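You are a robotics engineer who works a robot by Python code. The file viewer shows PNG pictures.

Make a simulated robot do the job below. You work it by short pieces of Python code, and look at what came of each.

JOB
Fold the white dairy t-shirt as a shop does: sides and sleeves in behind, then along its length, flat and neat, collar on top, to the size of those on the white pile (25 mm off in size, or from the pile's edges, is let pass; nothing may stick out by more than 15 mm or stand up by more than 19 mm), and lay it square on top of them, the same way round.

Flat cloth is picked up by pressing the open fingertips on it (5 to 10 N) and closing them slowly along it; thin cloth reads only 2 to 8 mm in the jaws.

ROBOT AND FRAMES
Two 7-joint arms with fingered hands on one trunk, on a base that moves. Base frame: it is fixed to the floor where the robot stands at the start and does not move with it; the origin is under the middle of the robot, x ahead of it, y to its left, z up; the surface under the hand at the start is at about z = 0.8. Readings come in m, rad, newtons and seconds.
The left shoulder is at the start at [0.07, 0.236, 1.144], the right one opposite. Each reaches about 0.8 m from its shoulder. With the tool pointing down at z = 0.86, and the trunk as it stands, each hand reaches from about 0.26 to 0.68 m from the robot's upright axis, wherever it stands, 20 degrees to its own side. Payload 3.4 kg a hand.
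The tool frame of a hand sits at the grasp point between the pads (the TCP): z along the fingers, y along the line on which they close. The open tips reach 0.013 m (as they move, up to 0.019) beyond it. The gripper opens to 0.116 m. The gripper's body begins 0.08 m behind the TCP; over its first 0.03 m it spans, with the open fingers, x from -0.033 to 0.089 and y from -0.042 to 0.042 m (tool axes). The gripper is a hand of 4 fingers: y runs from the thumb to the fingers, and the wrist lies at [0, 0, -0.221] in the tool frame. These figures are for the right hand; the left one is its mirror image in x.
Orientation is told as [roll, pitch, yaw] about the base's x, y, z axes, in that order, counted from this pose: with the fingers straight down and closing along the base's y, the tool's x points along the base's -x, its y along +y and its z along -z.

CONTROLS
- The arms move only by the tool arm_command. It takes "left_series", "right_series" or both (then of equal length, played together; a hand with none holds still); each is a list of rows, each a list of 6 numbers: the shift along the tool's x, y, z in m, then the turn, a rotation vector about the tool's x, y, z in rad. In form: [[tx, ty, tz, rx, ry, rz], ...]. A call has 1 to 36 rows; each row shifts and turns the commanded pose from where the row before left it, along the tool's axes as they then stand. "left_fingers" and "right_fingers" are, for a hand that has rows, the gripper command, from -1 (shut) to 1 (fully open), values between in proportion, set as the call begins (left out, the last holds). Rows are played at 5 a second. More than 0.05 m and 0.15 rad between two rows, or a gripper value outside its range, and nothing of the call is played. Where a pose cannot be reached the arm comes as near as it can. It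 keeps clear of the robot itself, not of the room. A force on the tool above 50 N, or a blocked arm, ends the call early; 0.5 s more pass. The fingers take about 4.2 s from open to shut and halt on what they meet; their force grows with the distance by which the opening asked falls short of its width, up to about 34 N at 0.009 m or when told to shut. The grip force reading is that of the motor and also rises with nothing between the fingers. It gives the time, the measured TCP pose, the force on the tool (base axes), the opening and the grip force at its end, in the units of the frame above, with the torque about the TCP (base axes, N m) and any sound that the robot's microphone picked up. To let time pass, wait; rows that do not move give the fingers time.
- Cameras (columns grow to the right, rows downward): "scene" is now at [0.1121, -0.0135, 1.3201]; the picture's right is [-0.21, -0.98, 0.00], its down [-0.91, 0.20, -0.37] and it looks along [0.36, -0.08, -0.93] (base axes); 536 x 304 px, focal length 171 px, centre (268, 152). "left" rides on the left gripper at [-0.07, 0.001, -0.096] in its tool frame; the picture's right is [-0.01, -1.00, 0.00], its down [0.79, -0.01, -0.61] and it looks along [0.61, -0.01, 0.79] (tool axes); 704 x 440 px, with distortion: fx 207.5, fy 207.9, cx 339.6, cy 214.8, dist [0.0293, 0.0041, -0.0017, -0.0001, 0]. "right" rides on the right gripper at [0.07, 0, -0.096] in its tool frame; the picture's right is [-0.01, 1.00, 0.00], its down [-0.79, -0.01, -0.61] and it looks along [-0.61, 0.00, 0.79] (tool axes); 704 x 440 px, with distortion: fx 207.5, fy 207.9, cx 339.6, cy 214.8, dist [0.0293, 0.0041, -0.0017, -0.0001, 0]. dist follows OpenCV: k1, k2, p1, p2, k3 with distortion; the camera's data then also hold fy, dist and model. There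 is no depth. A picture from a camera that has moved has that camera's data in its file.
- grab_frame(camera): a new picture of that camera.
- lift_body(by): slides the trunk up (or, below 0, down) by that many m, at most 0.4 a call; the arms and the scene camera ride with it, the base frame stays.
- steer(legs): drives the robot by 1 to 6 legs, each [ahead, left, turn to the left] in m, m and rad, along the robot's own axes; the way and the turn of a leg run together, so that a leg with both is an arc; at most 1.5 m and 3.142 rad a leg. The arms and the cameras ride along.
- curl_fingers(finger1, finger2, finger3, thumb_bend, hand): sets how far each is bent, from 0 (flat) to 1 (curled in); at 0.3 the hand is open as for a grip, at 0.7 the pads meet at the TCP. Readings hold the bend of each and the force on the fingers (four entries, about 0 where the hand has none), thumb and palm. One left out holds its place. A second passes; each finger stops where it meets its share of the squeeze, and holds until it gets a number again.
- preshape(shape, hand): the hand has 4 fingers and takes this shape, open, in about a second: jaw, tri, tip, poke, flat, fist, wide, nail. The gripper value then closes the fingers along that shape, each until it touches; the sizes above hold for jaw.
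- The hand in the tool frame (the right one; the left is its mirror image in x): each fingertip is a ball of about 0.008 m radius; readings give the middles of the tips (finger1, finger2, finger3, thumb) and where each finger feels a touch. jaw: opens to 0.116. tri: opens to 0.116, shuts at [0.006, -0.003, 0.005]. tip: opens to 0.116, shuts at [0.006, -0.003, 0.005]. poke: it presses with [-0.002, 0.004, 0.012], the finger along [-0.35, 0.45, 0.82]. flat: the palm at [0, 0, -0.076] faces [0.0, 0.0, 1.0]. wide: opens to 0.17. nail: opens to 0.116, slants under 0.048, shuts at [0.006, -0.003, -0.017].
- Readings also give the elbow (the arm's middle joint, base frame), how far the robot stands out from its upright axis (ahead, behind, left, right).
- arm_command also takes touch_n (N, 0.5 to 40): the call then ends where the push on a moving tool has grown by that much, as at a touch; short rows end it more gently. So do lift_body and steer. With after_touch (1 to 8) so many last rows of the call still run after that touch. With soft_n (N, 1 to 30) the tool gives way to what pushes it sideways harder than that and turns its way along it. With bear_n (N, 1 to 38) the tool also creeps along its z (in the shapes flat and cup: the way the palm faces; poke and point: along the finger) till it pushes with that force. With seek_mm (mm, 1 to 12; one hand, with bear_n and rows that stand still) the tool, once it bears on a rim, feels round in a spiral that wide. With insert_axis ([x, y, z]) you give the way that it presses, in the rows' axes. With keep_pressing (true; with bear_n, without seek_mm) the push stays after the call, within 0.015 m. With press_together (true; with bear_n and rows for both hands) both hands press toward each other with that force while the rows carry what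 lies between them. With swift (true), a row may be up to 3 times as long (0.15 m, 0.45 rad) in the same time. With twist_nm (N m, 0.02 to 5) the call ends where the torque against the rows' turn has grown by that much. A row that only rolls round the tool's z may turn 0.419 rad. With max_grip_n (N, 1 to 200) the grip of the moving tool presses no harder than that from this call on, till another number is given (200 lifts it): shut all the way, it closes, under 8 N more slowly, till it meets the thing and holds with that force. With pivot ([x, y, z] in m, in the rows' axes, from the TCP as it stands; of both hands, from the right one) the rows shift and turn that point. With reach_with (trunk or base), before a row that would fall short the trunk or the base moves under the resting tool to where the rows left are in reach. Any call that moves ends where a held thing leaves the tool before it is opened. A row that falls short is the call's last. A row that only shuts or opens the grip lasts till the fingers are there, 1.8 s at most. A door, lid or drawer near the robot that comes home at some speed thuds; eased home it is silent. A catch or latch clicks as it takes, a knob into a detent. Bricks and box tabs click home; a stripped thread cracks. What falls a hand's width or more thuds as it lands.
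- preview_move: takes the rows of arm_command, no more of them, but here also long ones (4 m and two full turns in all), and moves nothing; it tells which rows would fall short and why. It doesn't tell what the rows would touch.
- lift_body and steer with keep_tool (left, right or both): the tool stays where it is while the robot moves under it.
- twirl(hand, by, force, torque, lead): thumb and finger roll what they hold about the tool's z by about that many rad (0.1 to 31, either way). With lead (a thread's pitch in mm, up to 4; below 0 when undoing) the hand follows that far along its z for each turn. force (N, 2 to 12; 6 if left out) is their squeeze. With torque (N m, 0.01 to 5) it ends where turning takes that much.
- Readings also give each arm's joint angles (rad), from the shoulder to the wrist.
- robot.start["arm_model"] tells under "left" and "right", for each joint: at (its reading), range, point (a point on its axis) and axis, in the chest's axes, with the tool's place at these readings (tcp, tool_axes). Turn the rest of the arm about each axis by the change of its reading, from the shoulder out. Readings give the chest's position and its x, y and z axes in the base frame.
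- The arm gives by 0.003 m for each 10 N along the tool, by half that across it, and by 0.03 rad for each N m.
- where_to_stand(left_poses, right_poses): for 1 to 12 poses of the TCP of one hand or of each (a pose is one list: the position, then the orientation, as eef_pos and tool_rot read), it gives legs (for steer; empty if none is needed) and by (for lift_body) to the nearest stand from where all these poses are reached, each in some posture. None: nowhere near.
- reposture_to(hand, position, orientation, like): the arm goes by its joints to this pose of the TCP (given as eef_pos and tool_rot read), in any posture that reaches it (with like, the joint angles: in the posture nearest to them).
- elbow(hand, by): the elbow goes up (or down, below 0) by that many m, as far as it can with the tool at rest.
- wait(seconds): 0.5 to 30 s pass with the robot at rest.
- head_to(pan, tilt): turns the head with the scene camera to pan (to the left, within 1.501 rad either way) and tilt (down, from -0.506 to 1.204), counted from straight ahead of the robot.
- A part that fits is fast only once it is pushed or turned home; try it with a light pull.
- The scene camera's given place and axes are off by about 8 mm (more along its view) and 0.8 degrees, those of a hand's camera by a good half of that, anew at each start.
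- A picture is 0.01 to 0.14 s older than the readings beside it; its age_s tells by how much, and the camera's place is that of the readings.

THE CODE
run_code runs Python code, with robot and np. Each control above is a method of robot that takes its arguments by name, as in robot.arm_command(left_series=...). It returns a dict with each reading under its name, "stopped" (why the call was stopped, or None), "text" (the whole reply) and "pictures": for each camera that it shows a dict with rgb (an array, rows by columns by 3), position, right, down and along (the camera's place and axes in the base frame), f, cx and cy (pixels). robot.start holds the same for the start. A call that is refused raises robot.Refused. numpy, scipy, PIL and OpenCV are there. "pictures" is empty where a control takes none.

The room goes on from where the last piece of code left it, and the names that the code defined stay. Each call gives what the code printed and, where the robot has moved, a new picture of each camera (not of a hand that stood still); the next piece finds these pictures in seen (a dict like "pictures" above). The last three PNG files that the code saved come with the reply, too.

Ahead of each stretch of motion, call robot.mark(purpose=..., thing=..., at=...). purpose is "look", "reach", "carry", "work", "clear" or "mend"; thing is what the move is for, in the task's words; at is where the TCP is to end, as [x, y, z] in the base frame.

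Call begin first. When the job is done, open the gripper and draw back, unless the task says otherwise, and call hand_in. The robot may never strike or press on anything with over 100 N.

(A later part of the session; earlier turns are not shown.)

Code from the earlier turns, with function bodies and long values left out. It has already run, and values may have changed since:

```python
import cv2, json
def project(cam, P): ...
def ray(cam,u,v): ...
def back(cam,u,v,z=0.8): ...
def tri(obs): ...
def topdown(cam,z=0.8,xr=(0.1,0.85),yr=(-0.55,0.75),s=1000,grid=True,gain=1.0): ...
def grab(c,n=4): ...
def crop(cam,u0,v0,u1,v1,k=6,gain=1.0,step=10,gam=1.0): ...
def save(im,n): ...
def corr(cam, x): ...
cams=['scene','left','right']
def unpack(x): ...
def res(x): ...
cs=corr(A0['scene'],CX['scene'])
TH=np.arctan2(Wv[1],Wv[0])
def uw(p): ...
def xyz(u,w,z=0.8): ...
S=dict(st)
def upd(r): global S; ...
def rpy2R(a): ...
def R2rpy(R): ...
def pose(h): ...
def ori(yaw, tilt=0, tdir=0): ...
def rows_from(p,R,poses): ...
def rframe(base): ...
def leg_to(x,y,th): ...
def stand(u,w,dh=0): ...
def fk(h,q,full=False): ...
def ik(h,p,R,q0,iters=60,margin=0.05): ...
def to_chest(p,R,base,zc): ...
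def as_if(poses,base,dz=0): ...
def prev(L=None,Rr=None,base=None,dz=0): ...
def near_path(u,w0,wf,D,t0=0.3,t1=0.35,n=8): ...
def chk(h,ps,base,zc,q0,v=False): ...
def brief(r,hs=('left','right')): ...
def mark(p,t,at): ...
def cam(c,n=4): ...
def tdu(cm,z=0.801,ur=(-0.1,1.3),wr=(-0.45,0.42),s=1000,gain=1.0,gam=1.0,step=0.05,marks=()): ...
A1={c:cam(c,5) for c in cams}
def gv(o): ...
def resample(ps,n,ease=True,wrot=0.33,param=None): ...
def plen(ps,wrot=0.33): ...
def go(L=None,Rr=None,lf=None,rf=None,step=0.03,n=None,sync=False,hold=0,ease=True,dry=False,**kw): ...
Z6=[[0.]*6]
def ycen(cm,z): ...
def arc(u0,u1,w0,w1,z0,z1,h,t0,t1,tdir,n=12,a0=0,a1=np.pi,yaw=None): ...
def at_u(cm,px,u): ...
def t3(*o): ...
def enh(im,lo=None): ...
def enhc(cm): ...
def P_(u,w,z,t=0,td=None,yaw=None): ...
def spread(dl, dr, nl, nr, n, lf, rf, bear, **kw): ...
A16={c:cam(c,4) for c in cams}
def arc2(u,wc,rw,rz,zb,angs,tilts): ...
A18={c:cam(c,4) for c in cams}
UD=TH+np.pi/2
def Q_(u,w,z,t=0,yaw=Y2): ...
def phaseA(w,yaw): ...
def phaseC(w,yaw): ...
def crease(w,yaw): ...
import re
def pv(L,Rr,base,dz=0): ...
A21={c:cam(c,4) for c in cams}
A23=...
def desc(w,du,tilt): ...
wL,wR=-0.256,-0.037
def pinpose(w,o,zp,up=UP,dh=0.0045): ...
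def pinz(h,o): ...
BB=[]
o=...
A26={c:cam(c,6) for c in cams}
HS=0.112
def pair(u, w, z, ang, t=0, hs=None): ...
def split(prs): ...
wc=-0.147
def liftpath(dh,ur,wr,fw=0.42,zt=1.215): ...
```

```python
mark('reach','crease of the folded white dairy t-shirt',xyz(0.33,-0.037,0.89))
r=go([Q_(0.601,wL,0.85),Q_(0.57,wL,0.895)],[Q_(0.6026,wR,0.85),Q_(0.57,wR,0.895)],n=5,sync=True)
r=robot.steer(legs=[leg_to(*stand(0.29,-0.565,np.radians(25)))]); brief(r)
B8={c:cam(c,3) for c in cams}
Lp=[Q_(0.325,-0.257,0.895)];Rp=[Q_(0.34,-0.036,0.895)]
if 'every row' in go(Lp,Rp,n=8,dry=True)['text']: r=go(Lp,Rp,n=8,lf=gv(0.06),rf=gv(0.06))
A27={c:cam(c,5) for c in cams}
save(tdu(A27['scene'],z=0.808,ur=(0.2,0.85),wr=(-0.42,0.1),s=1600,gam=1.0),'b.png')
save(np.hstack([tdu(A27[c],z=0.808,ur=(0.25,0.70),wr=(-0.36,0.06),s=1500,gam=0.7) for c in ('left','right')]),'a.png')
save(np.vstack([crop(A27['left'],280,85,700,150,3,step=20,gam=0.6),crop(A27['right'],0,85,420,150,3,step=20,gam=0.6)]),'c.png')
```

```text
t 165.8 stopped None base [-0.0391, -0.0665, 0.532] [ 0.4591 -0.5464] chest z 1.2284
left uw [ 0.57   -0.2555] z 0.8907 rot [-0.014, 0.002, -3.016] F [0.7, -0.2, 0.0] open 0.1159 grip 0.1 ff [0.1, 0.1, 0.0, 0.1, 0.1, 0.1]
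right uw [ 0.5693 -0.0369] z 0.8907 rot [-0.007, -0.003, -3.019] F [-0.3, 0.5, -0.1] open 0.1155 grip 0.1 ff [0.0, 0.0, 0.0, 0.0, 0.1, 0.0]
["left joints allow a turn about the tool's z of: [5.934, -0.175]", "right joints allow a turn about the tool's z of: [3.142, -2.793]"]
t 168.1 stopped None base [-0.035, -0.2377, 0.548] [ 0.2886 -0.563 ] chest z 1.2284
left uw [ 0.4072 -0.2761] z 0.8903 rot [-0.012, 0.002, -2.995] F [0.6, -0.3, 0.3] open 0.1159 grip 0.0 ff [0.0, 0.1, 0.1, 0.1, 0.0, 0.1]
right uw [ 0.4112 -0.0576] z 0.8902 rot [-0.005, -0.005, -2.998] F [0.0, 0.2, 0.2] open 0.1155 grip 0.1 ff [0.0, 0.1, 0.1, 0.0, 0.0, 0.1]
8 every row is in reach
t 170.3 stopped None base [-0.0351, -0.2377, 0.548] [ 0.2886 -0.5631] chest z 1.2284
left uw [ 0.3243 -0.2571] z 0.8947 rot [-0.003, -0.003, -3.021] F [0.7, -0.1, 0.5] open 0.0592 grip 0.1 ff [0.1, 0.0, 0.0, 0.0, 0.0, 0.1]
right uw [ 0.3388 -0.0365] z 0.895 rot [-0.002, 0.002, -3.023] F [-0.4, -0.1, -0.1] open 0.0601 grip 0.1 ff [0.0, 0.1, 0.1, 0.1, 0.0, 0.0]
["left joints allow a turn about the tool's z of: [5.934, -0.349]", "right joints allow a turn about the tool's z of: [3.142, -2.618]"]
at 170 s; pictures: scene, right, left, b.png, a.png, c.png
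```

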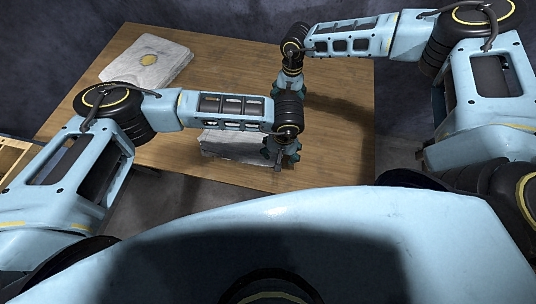

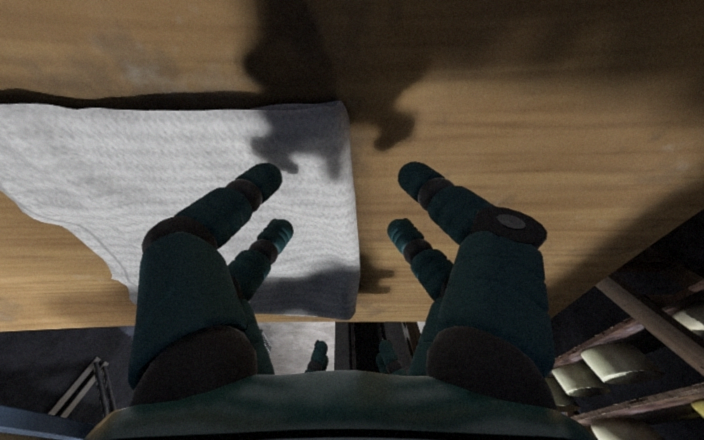

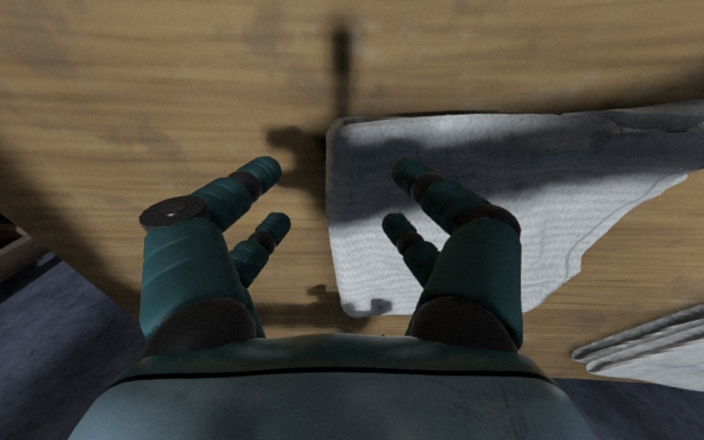

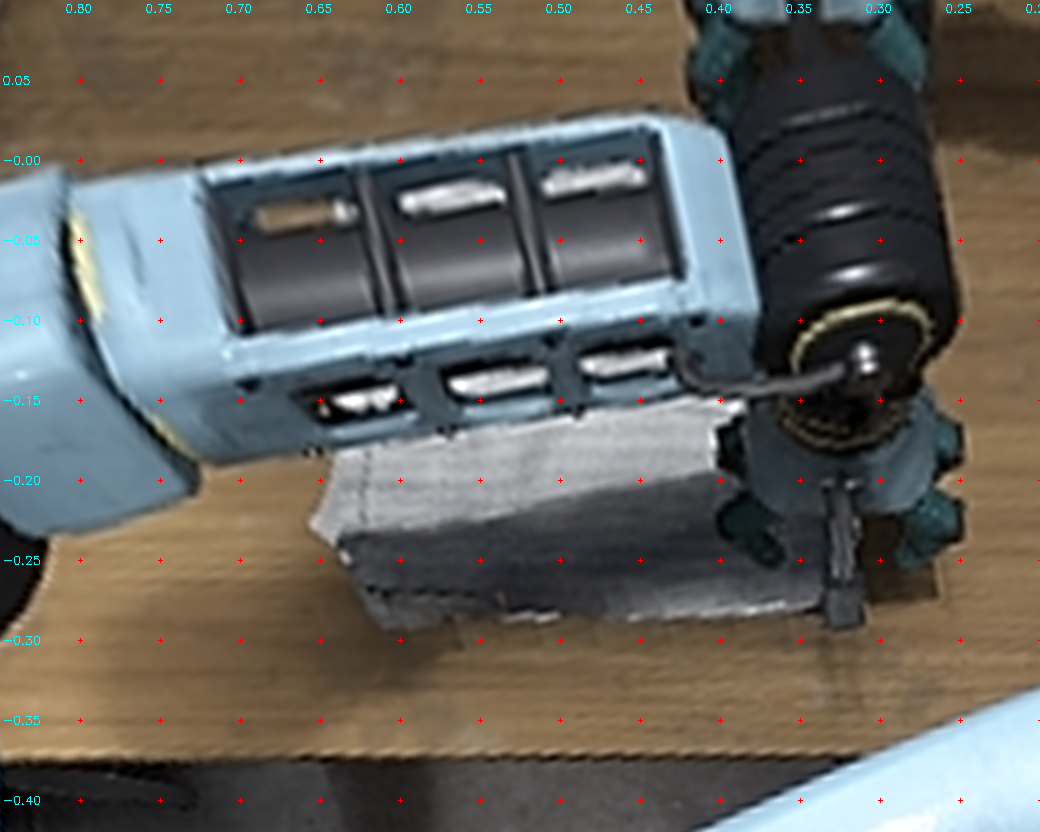

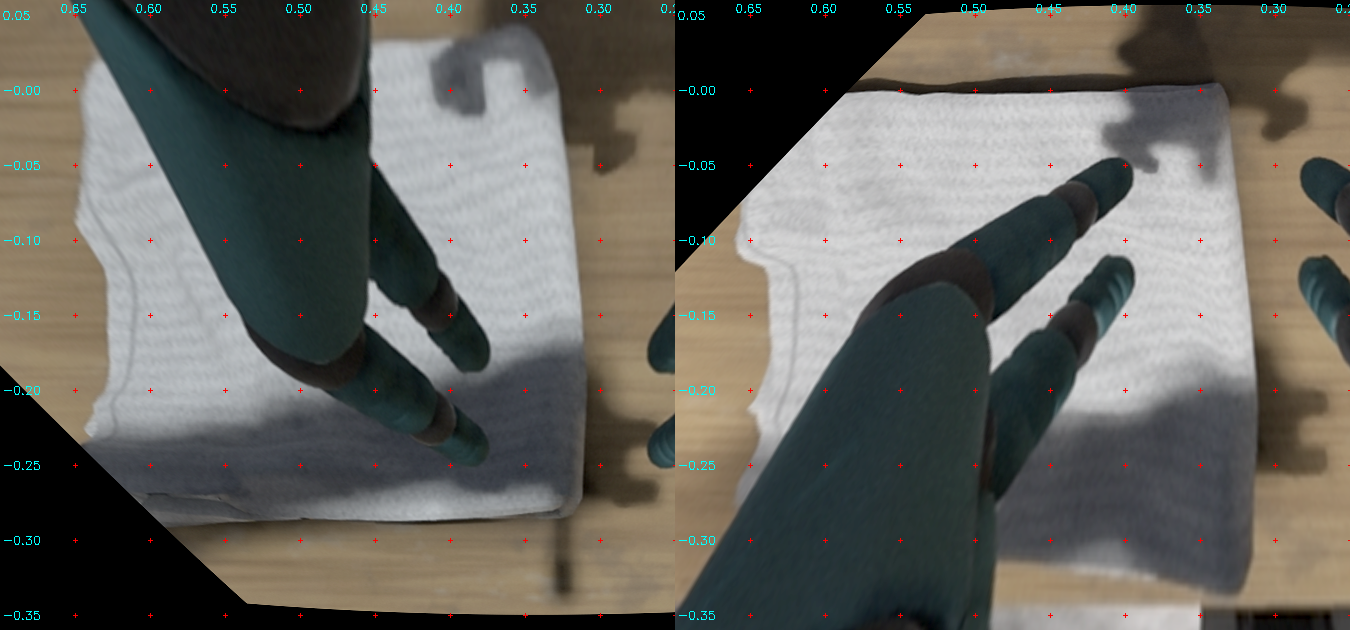

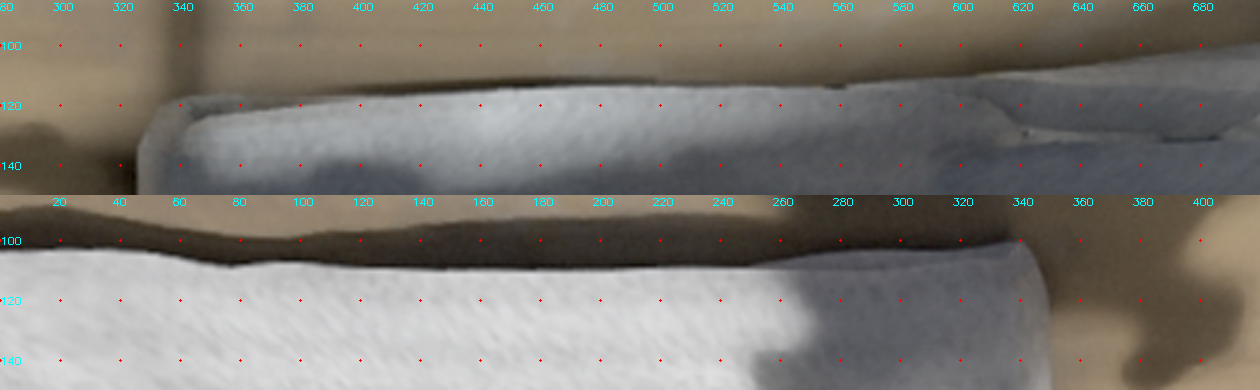

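```python
AC=UD+np.radians(3.5)
def inpose(u,w,zp,o,th):
    R=ori(AC+np.pi/2,-th,AC+np.pi); return (xyz(u,w,zp)-R@np.array([0,-(o+0.016)/2,0.005]),R)
def inz(h,o):
    p,R=pose(h); return (p+R@np.array([0,-(o+0.016)/2,0.005]))[2]
IL,IR=(0.343,-0.256),(0.361,-0.029)
mark('reach','crease of the folded white dairy t-shirt',inpose(*IR,0.8165,0.06,0.06)[0])
Lp=[inpose(*IL,0.86,0.06,0.04),inpose(*IL,0.820,0.06,0.06)];Rp=[inpose(*IR,0.86,0.06,0.04),inpose(*IR,0.820,0.06,0.06)]
if 'every row' in go(Lp,Rp,n=7,sync=True,dry=True)['text']:
    r=go(Lp,Rp,n=7,sync=True)
    r=robot.arm_command(left_series=Z6*6,right_series=Z6*6,bear_n=7,keep_pressing=True); brief(r)
    B9={c:cam(c,3) for c in ('left','right')}
    print(inz('left',0.06),inz('right',0.06))
    save(np.hstack([crop(B9['left'],240,110,440,330,3,step=20,gam=0.5),crop(B9['right'],240,110,440,330,3,step=20,gam=0.5)]),'a.png')
```

```text
7 every row is in reach
t 172.2 stopped None base [-0.0351, -0.2377, 0.548] [ 0.2886 -0.5631] chest z 1.2285
left uw [ 0.3046 -0.2535] z 0.8234 rot [-0.059, 0.004, -2.957] F [0.0, -0.6, 1.9] open 0.0594 grip 0.0 ff [0.0, 0.1, 0.0, 0.0, 0.0, 0.1]
right uw [ 0.323  -0.0265] z 0.823 rot [-0.059, 0.0, -2.957] F [-0.4, -0.3, 1.9] open 0.0601 grip 0.0 ff [0.0, 0.1, 0.0, 0.1, 0.0, 0.1]
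["left joints allow a turn about the tool's z of: [5.934, -0.349]", "right joints allow a turn about the tool's z of: [3.316, -2.618]"]
t 174.1 stopped None base [-0.0351, -0.2378, 0.548] [ 0.2885 -0.5631] chest z 1.2284
left uw [ 0.3051 -0.2542] z 0.8194 rot [-0.061, 0.004, -2.957] F [-0.1, -0.9, 3.5] open 0.0596 grip 0.0 ff [0.0, 0.0, 0.0, 0.0, 0.0, 0.0]
right uw [ 0.323  -0.0263] z 0.8195 rot [-0.063, 0.002, -2.957] F [-0.3, -0.8, 4.3] open 0.0601 grip 0.0 ff [0.0, 0.1, 0.1, 0.0, 0.0, 0.0]
0.8167258837299788 0.8169023410971357
at 174 s; pictures: scene, right, left, a.png
```

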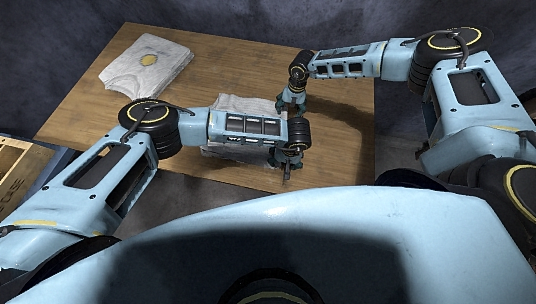

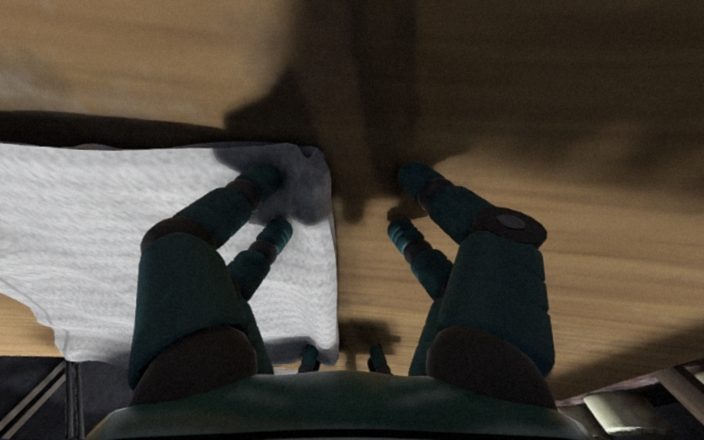

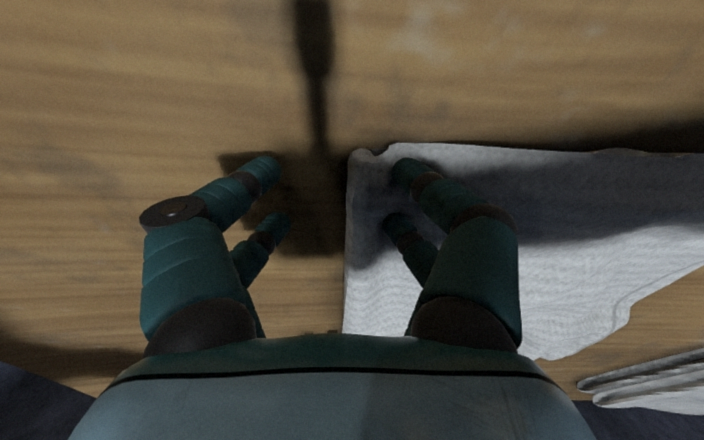

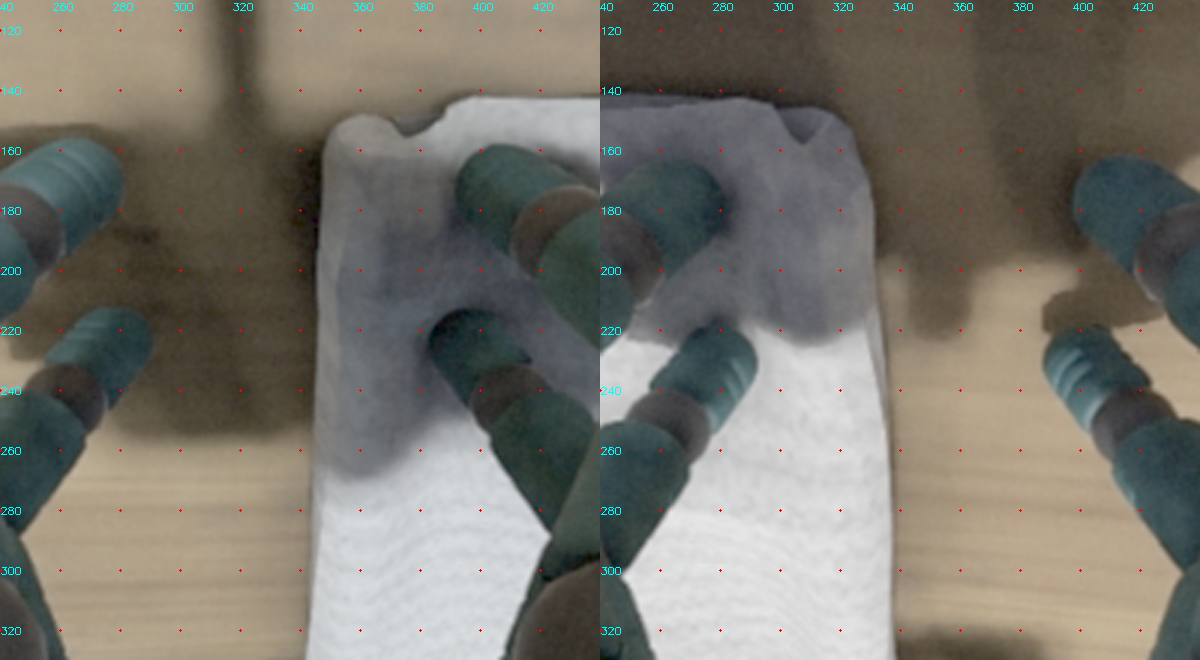

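```python
mark('work','pinch the crease of the folded white dairy t-shirt',inpose(*IR,0.8165,0.008,0.18)[0])
os_=np.linspace(0.06,0.008,6)[1:]; ths=[0.07,0.085,0.105,0.135,0.18]
Lp=[inpose(*IL,0.8160,o,t) for o,t in zip(os_,ths)];Rp=[inpose(*IR,0.8162,o,t) for o,t in zip(os_,ths)]
kw={}
for h,p in (('left',Lp),('right',Rp)):
    kw[h+'_series']=rows_from(*pose(h),resample([pose(h)]+p,10,False,param=range(6)))+Z6*3
r=robot.arm_command(left_fingers=-1,right_fingers=-1,bear_n=7,**kw); brief(r)
print(S['left_fingertips'],S['right_fingertips'])
B10={c:cam(c,4) for c in ('left','right')}
save(np.hstack([crop(B10['left'],260,110,420,340,4,step=20,gam=0.5),crop(B10['right'],260,110,420,340,4,step=20,gam=0.5)]),'a.png')
```

```text
t 177.7 stopped None base [-0.0351, -0.2377, 0.548] [ 0.2886 -0.5631] chest z 1.2285
left uw [ 0.3303 -0.2545] z 0.8175 rot [-0.18, 0.002, -2.964] F [-0.4, 0.3, 6.9] open 0.0115 grip 34.3 ff [0.1, 0.0, 0.0, 0.0, 0.0, 0.1]
right uw [ 0.3491 -0.0287] z 0.8192 rot [-0.176, -0.002, -2.957] F [-0.7, -0.1, 5.9] open 0.008 grip 34.5 ff [0.0, 0.0, 0.0, 0.1, 0.0, 0.0]
[[-0.0193, 0.0035, 0.0032], [0.0183, -0.001, 0.002], [0.0188, -0.0221, 0.0035], [-0.0187, -0.0131, 0.0026]] [[0.0188, 0.0032, 0.0049], [-0.0186, 0.0016, 0.0026], [-0.0195, -0.0183, 0.003], [0.0181, -0.0147, 0.004]]
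at 178 s; pictures: scene, right, left, a.png
```

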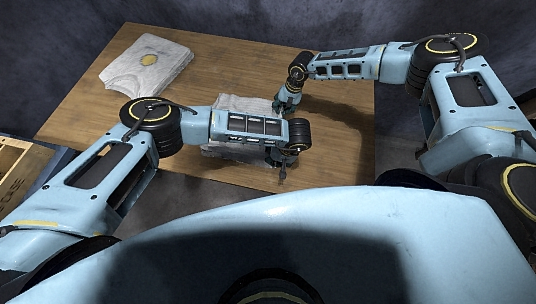

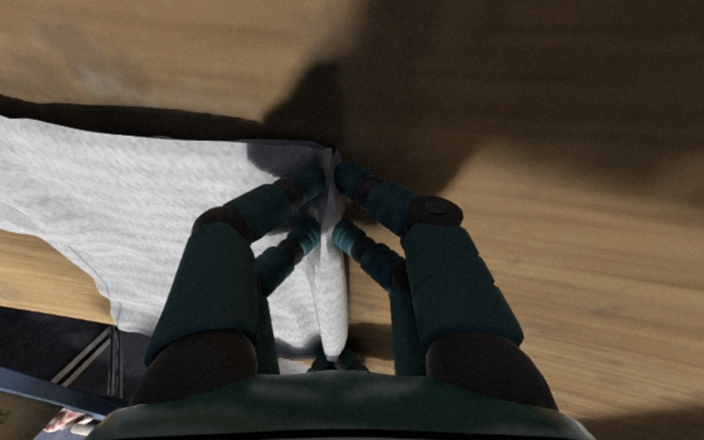

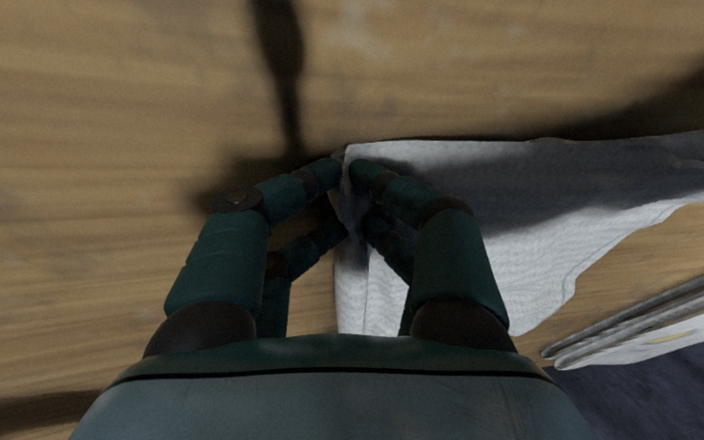

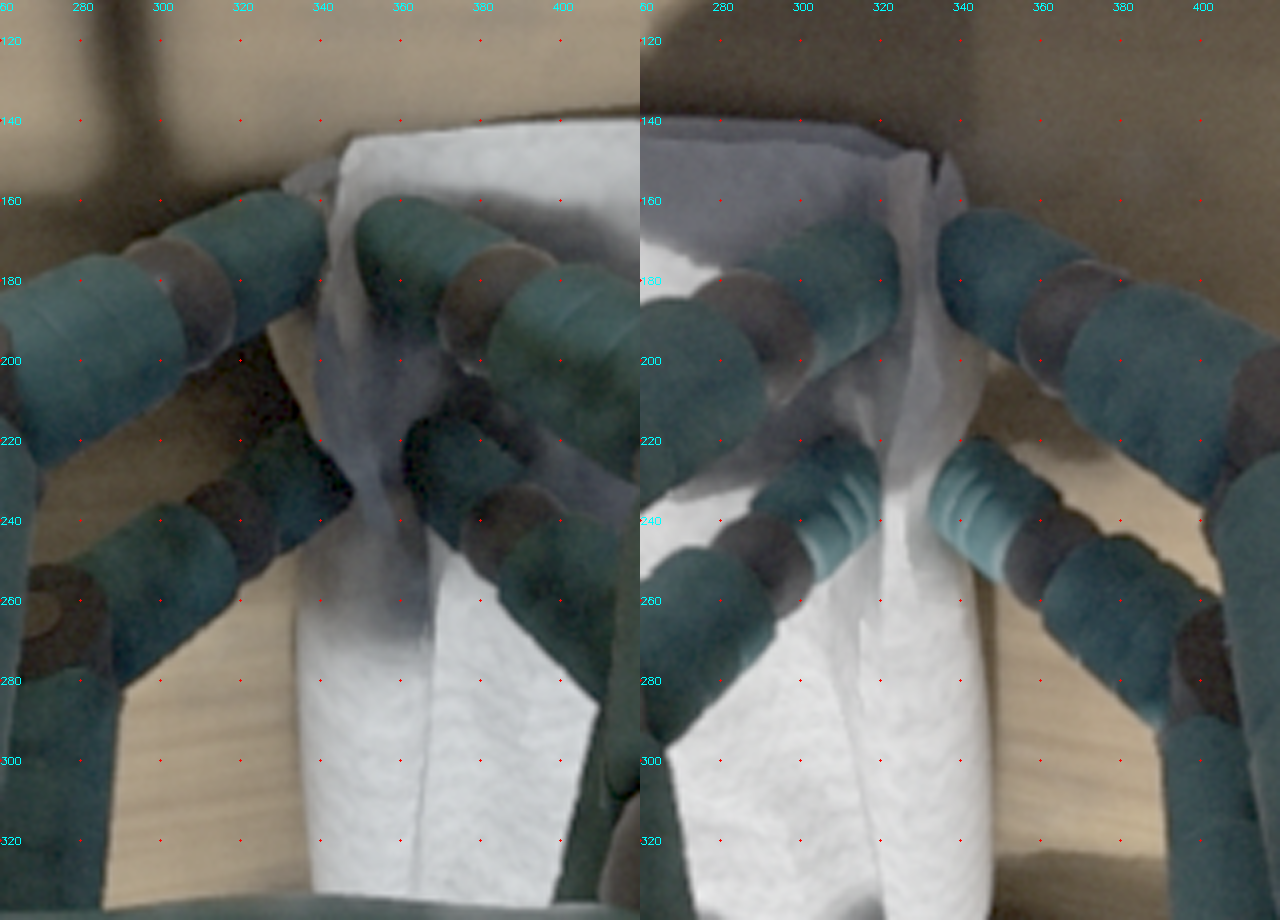

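```python
PILE=np.array([(1.122,0.276),(0.850,0.215),(0.910,-0.093),(0.972,-0.127),(1.115,-0.095),(1.188,-0.035)])
def tdp(cm,z,ur=(0.8,1.25),wr=(-0.17,0.32),s=1000,poly=PILE,**k):
    im=tdu(cm,z=z,ur=ur,wr=wr,s=s,**k)
    pts=np.array([((ur[1]-u)*s,(wr[1]-w)*s) for u,w in poly]).round().astype(np.int32)
    cv2.polylines(im,[pts],True,(0,255,0),1); return im
vs=[cs,A16['scene'],A18['scene'],A21['scene'],A23['left'],A26['scene']]
save(np.vstack([np.hstack([tdp(v,0.823,gam=0.8) for v in vs[i:i+3]]) for i in (0,3)]),'a.png')
for z in (0.82,0.825,0.83): print(z,[np.round(ycen(v,z)[0],4) for v in vs])
```

```text
0.82 [array([1.0198, 0.1067]), array([1.0219, 0.1043]), array([1.0227, 0.107 ]), array([1.027 , 0.1083]), array([1.181 , 0.1994]), array([1.019 , 0.1068])]
0.825 [array([1.0146, 0.1018]), array([1.0158, 0.101 ]), array([1.0166, 0.1022]), array([1.0195, 0.1031]), array([1.1775, 0.1824]), array([1.0145, 0.1022])]
0.83 [array([1.0095, 0.097 ]), array([1.0096, 0.0975]), array([1.0105, 0.0975]), array([1.0121, 0.098 ]), array([1.1696, 0.1777]), array([1.0101, 0.0977])]
at 178 s; pictures: a.png
```

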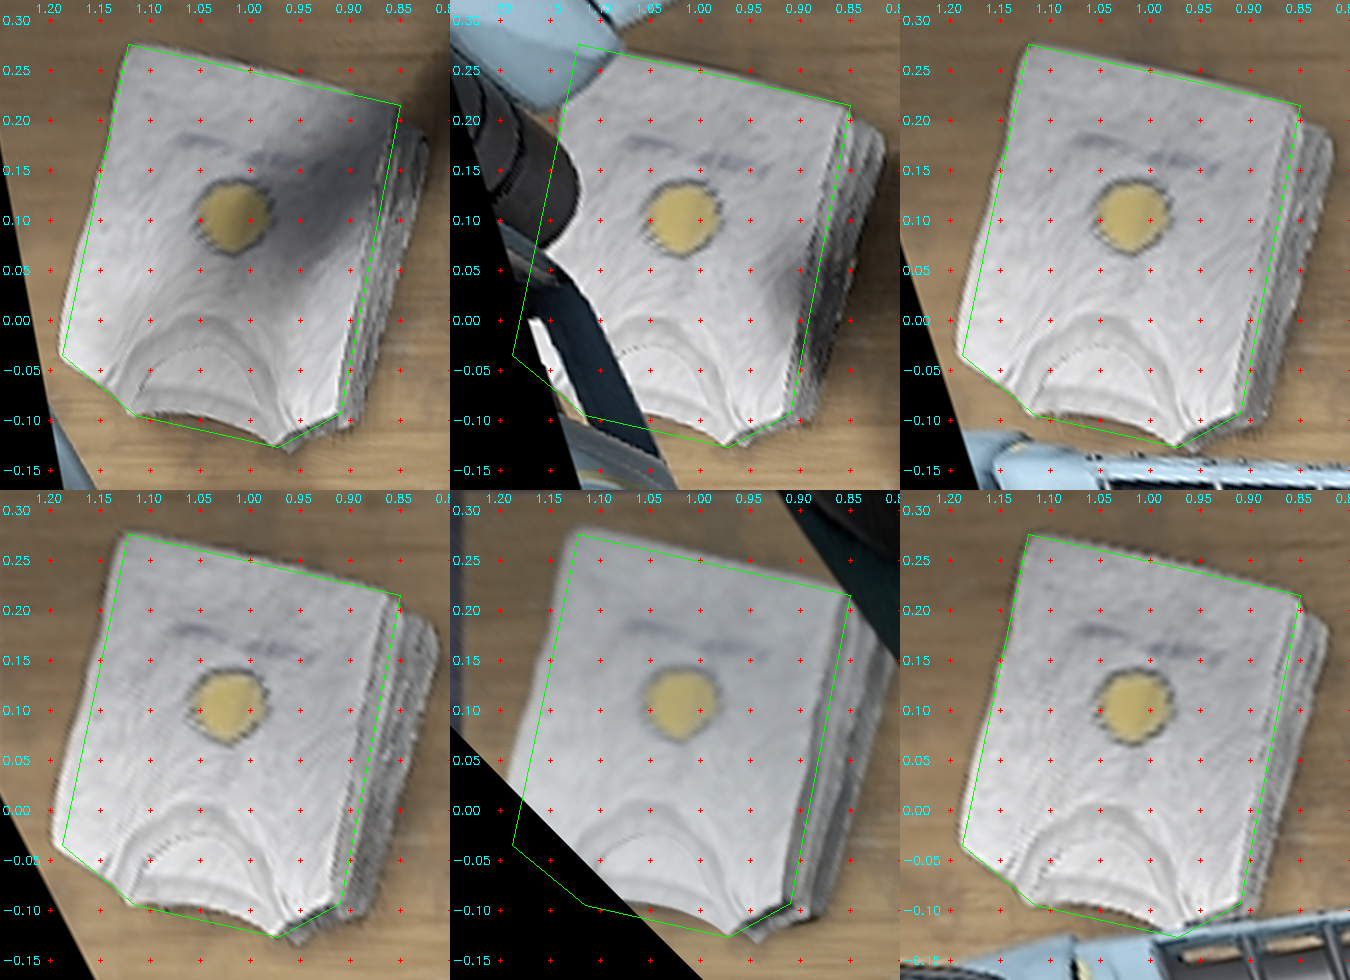

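```python
PILE=np.array([(1.115,0.268),(0.843,0.208),(0.903,-0.097),(0.965,-0.130),(1.108,-0.099),(1.181,-0.040)])
save(np.vstack([np.hstack([tdp(v,0.83,gam=0.8) for v in vs[i:i+3]]) for i in (0,3)]),'a.png')
PF=(PILE[0]+PILE[1])/2; PC=(PILE[3]+PILE[4])/2; ax=(PF-(PILE[2]+PILE[5])/2); ax/=np.linalg.norm(ax)
AP=TH+np.arctan2(ax[0],ax[1]); print(PF,PC,ax,np.degrees(AP),(PF-PC)@ax,np.linalg.norm(PILE[0]-PILE[1]),np.linalg.norm(PILE[2]-PILE[5]))
def onp(s,z,t=0,lat=0):  # s: distance short of the pile's far edge
    c=PF-s*ax+lat*np.array([ax[1],-ax[0]]); return pair(c[0],c[1],z,AP,t,hs=0.1135)
E1=[onp(0.50,1.235),onp(0.45,1.20),onp(0.37,1.14),onp(0.30,1.09)]
E2=[onp(0.30,1.09),onp(0.2,1.0),onp(0.1,0.92,0.1),onp(0.03,0.865,0.3),onp(0.0,0.86,0.0)]
# previews start from the present pose, by way of the planned lift
def pv2(prs,base,dz=0):
    Lq,Rq=split(liftpath(25,0.2886,-0.563)[2:]); L,Rr=split(prs); kw={}
    kw['left_series']=rows_from(*pose('left'),Lq+as_if(L,base,dz)); kw['right_series']=rows_from(*pose('right'),Rq+as_if(Rr,base,dz))
    t=robot.preview_move(**kw)['text']; out=[]
    for l in t.split('\n'):
        m=re.match(r'(left|right) hand would fall short: row ([\d, ]+) \(row \d+: (.*?); short by ([\d.]+)',l)
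        if m: out.append('%s%s %s %s'%(m[1][0],[int(a)-7 for a in m[2].split(',')],m[3][:28].replace('the arm would meet',''),m[4]))
    return ' | '.join(out) or 'OK'
for dh,ur,wr in ((-6,1.02,-0.62),(-8,1.06,-0.62),(-12,1.14,-0.63),(0,1.0,-0.60)): print('E1',dh,ur,wr,pv2(E1,stand(ur,wr,np.radians(dh))))
for dh,ur,wr in ((-6,0.97,-0.37),(-4,0.97,-0.38),(-8,0.96,-0.365),(0,0.97,-0.39)): print('E2',dh,ur,wr,pv2(E2,stand(ur,wr,np.radians(dh))))
```

```text
[0.979 0.238] [ 1.0365 -0.1145] [-0.2013  0.9795] -4.672516211708087 0.356858389439162 0.27853904573685895 0.28378336808206367
E1 -6 1.02 -0.62 OK
E1 -8 1.06 -0.62 OK
E1 -12 1.14 -0.63 OK
E1 0 1.0 -0.6 OK
E2 -6 0.97 -0.37 l[3, 4] the arm is stretched 0.018 | r[3, 4] the arm is stretched 0.027
E2 -4 0.97 -0.38 l[3, 4] the arm is stretched 0.03 | r[3, 4] the arm is stretched 0.027
E2 -8 0.96 -0.365 l[3] the arm is stretched 0.007 | r[3, 4] the arm is stretched 0.03
E2 0 0.97 -0.39 l[3, 4] the arm is stretched 0.05 | r[3, 4] the arm is stretched 0.02
at 178 s; pictures: scene, a.png
```

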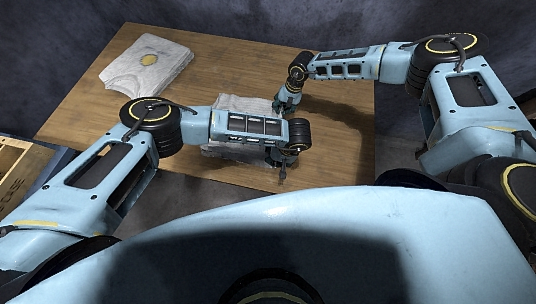

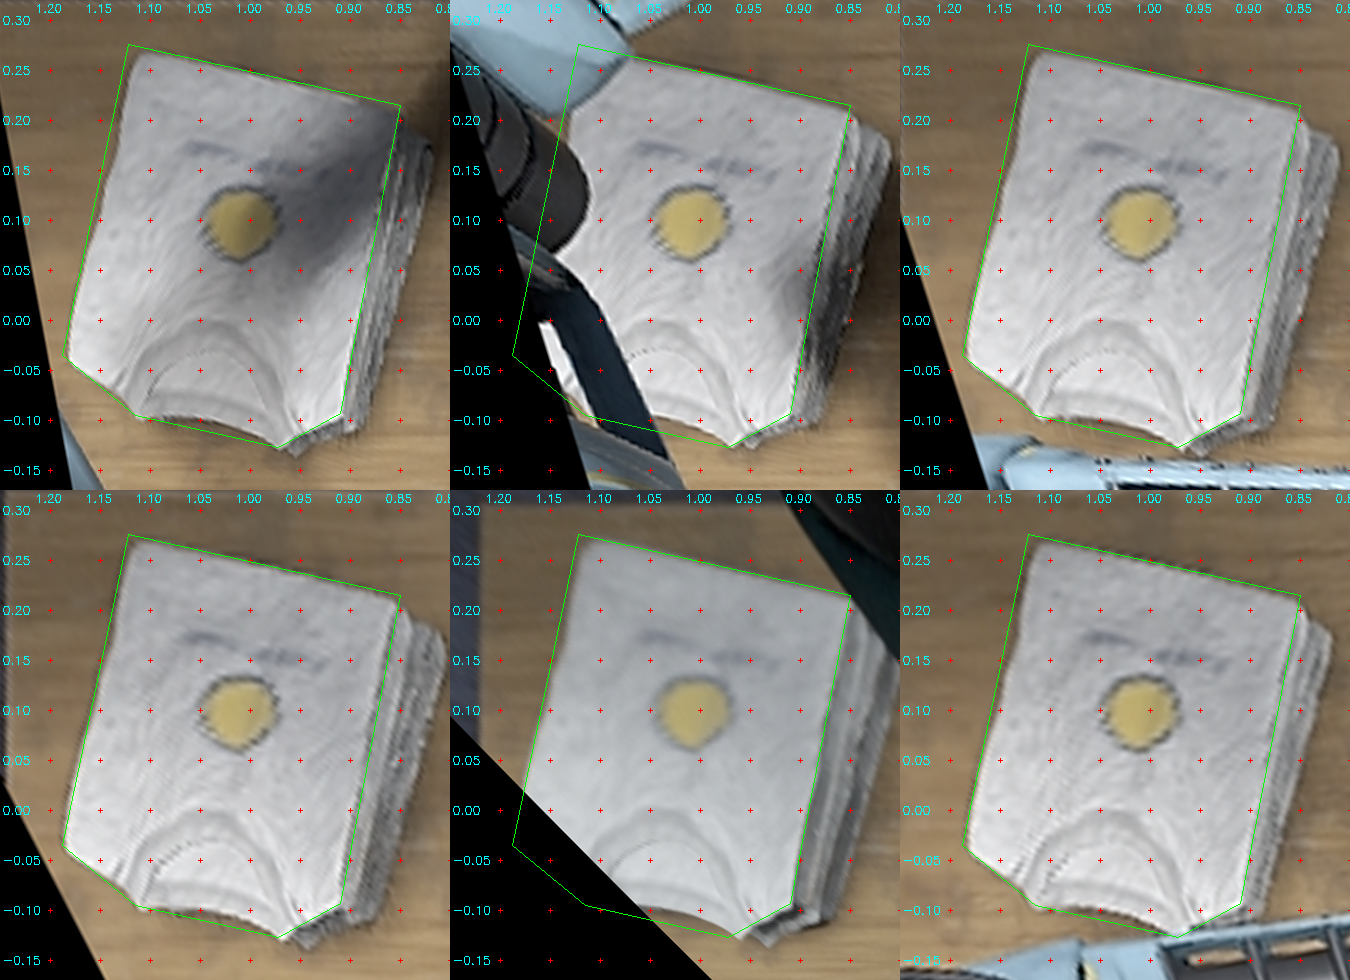

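```python
HS=0.1138
pl,pr=uw(S['left_eef_pos']),uw(S['right_eef_pos']); c0=(pl+pr)/2; A_=UD+np.arctan2(pr[0]-pl[0],pr[1]-pl[1])
b=S['robot x, y, heading']; ub=uw(b); hd=b[2]-TH
ue,we=ub[0]+0.42*np.sin(hd),ub[1]+0.42*np.cos(hd); ae=b[2]-np.radians(4)
up1=[pair(c0[0]+0.006,c0[1],0.85,A_,-0.12),pair(c0[0]+0.04,c0[1]-0.002,0.92,A_,-0.05),pair(c0[0]+0.095,c0[1]-0.006,1.04,A_),pair(c0[0]+0.135,c0[1]-0.01,1.14,A_),pair(c0[0]+0.14,c0[1]-0.012,1.175,A_-0.12)]
up2=[pair(c0[0]+0.14+(ue-c0[0]-0.14)*f,c0[1]-0.012+(we-c0[1]+0.012)*f,1.175+0.03*min(1,2*f),A_-0.12+(ae-A_+0.12)*f) for f in np.linspace(0,1,9)[1:]]
print(np.degrees([A_,ae]),ue,we)
L,Rr=split(up1+up2)
if 'every row' in go(L,Rr,n=34,sync=True,dry=True)['text']:
    mark('carry','folded white dairy t-shirt',onp(0.03,0.865)[1][0])
    r=go(L,Rr,n=34,sync=True)
A28={c:cam(c,4) for c in cams}
save(crop(A28['scene'],150,0,450,200,4,step=20,gam=0.8),'a.png')
```

```text
[101.7116  27.3981] 0.4625228104260709 -0.1807982429551897
34 every row is in reach
t 185.1 stopped None base [-0.0351, -0.2377, 0.548] [ 0.2886 -0.5631] chest z 1.229
left uw [ 0.5708 -0.22  ] z 1.2022 rot [0.005, 0.005, 2.054] F [0.6, -1.2, -0.1] open 0.0111 grip 33.0 ff [0.0, 0.0, 0.1, 0.0, 0.0, 0.0]
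right uw [ 0.3564 -0.1402] z 1.2033 rot [0.0, 0.0, 2.049] F [-0.3, 1.2, -0.6] open 0.0078 grip 34.0 ff [0.1, 0.0, 0.0, 0.0, 0.0, 0.0]
["left joints allow a turn about the tool's z of: [4.014, -2.443]", "right joints allow a turn about the tool's z of: [2.269, -4.189]"]
at 186 s; pictures: scene, right, left, a.png
```

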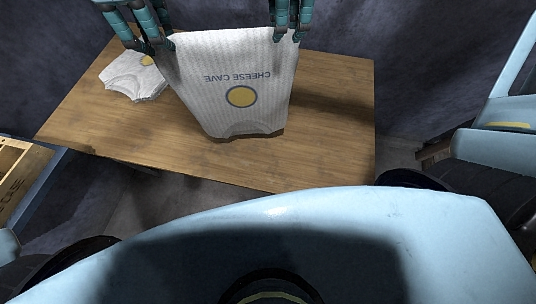

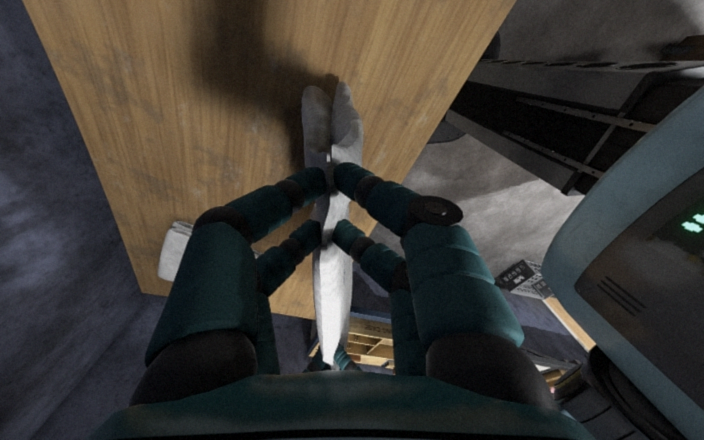

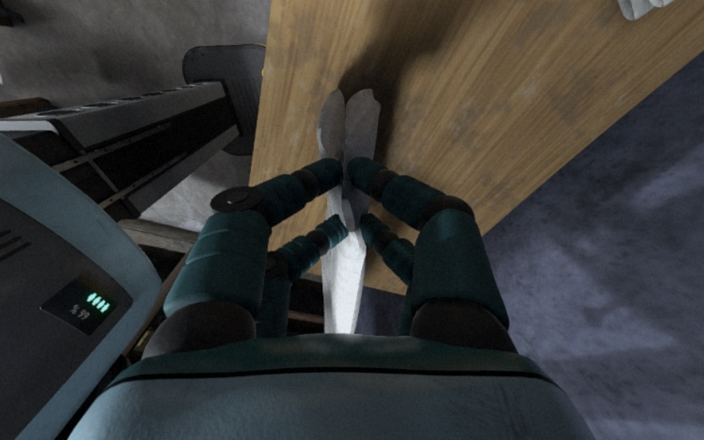

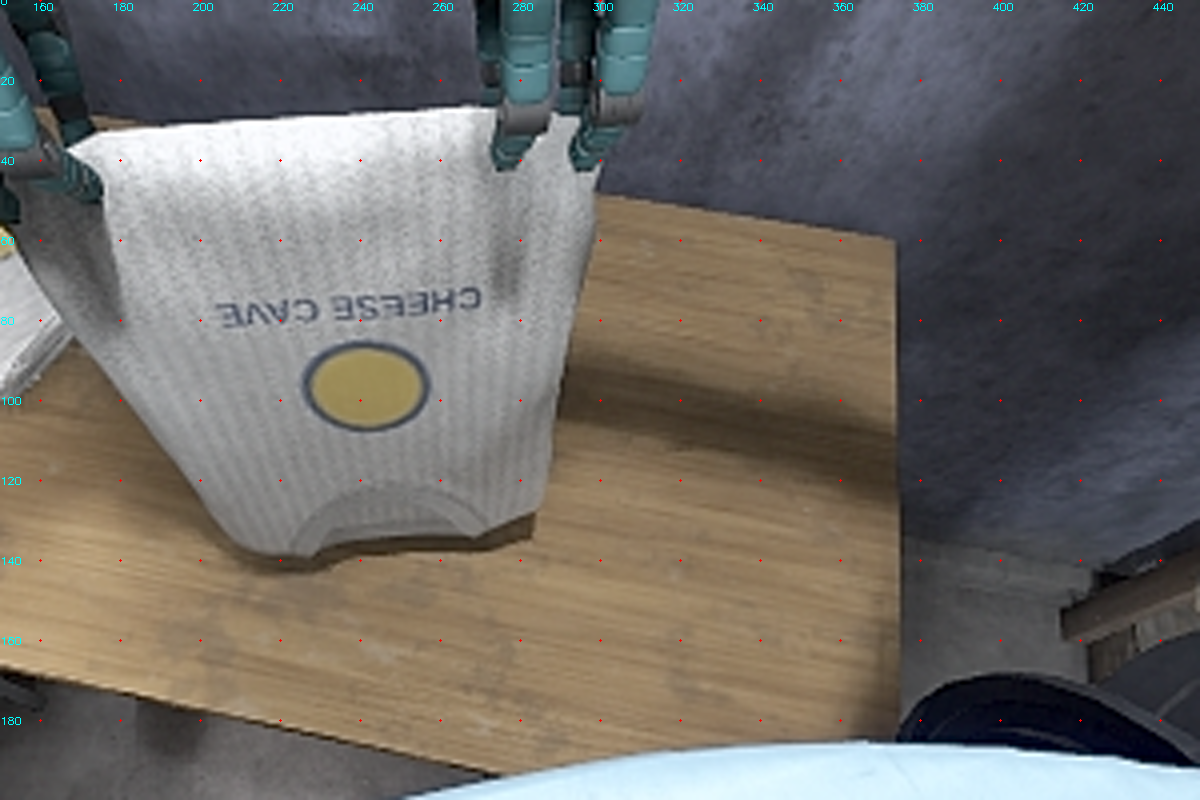

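```python
r=robot.steer(legs=[leg_to(*stand(1.0,-0.625,np.radians(-7.6)))]); brief(r)
A29={c:cam(c,5) for c in cams}
pL_,pR_=pose('left')[0],pose('right')[0]; mid=(pL_+pR_)/2; lv=(pL_-pR_); lv[2]=0; lv/=np.linalg.norm(lv); fv=np.array([lv[1],-lv[0],0])
def frontview(cm,off=-0.008,s=1800):
    ls=np.arange(0.2,-0.2,-1/s); zs=np.arange(0.06,-0.42,-1/s); LL,ZZ=np.meshgrid(ls,zs)
    P=mid+off*fv+LL[...,None]*lv+ZZ[...,None]*np.array([0,0,1.])
    uv=np.nan_to_num(project(cm,P),nan=-10).astype(np.float32)
    out=cv2.remap(cm['rgb'],uv[...,0]-0.5,uv[...,1]-0.5,cv2.INTER_CUBIC).copy()
    for z in np.arange(-0.4,0.05,0.05):
        cv2.putText(out,'%.2f'%z,(2,int((0.06-z)*s)),cv2.FONT_HERSHEY_SIMPLEX,0.4,(0,255,255),1)
        for l in np.arange(-0.15,0.16,0.05): cv2.drawMarker(out,(int((0.2-l)*s),int((0.06-z)*s)),(255,0,0),cv2.MARKER_CROSS,6,1)
    return out
save(frontview(A29['scene']),'a.png')
save(tdp(A29['scene'],0.83,poly=PILE,s=1600),'b.png')
```

```text
t 194.3 stopped stopped in leg 1: the robot was blocked (the scanner: something stands in the base's way); the commanded pose is now the measured one base [-0.1885, 0.3663, 0.062] [ 0.9068 -0.6424] chest z 1.229
left uw [ 0.998  -0.2033] z 1.2021 rot [0.005, 0.005, 1.564] F [0.0, -1.8, -0.5] open 0.0109 grip 33.9 ff [0.1, 0.0, 0.1, 0.1, 0.1, 0.0]
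right uw [ 0.7712 -0.2339] z 1.2034 rot [0.002, 0.0, 1.56] F [-0.4, 1.1, -0.9] open 0.0078 grip 33.8 ff [0.0, 0.0, 0.1, 0.0, 0.0, 0.0]
at 194 s; pictures: scene, right, left, a.png, b.png
```

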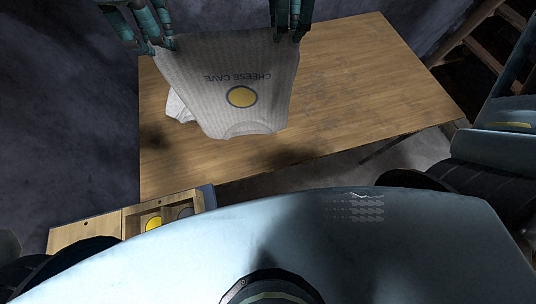

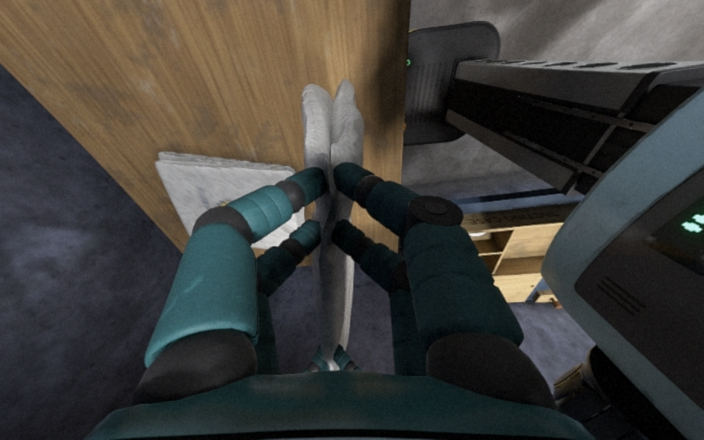

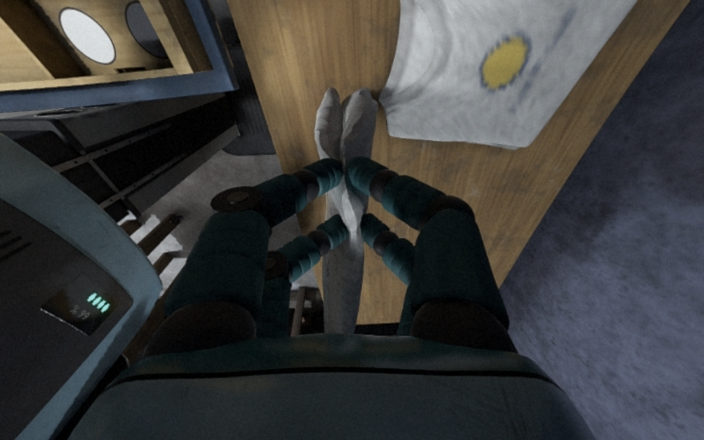

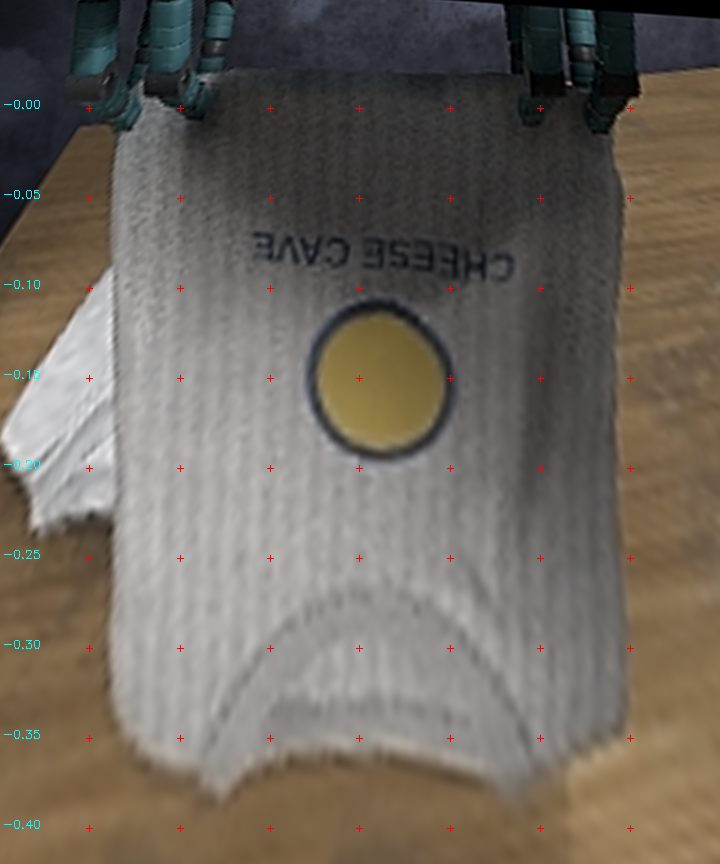

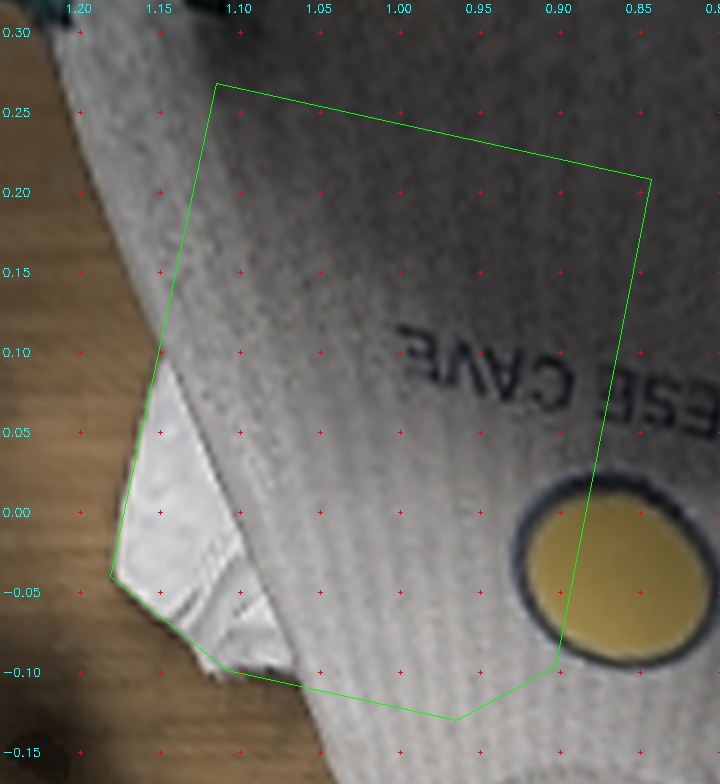

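```python
print(S.keys())
A30={c:cam(c,4) for c in ['scene','left','right']}
from PIL import Image
for c in A30:
    im=np.clip(A30[c]['rgb'],0,255).astype(np.uint8)
    Image.fromarray(im).resize((im.shape[1]*2,im.shape[0]*2),Image.LANCZOS).save(f'a30_{c}.png')
```

```text
dict_keys(['stopped', 'text', 't', 'left_eef_pos', 'left_tool_rot', 'left_wrist_force', 'left_moment', 'left_opening', 'left_grip_force', 'left_shape', 'left_bend', 'left_finger forces', 'left_fingertips', 'left_joint angles', 'left_elbow', 'right_eef_pos', 'right_tool_rot', 'right_wrist_force', 'right_moment', 'right_opening', 'right_grip_force', 'right_shape', 'right_bend', 'right_finger forces', 'right_fingertips', 'right_joint angles', 'right_elbow', 'trunk travel left (down, up)', 'robot x, y, heading', 'stands out', 'chest position', 'chest axes', 'head pan, tilt', 'pictures', 'arm_model', "left joints allow a turn about the tool's z of", "right joints allow a turn about the tool's z of", 'left_mean force', 'right_mean force', 'left_still pressing with', 'right_still pressing with', 'cut short', 'stops so far', 'stopped in leg 1'])
at 194 s; pictures: a30_scene.png, a30_left.png, a30_right.png
```

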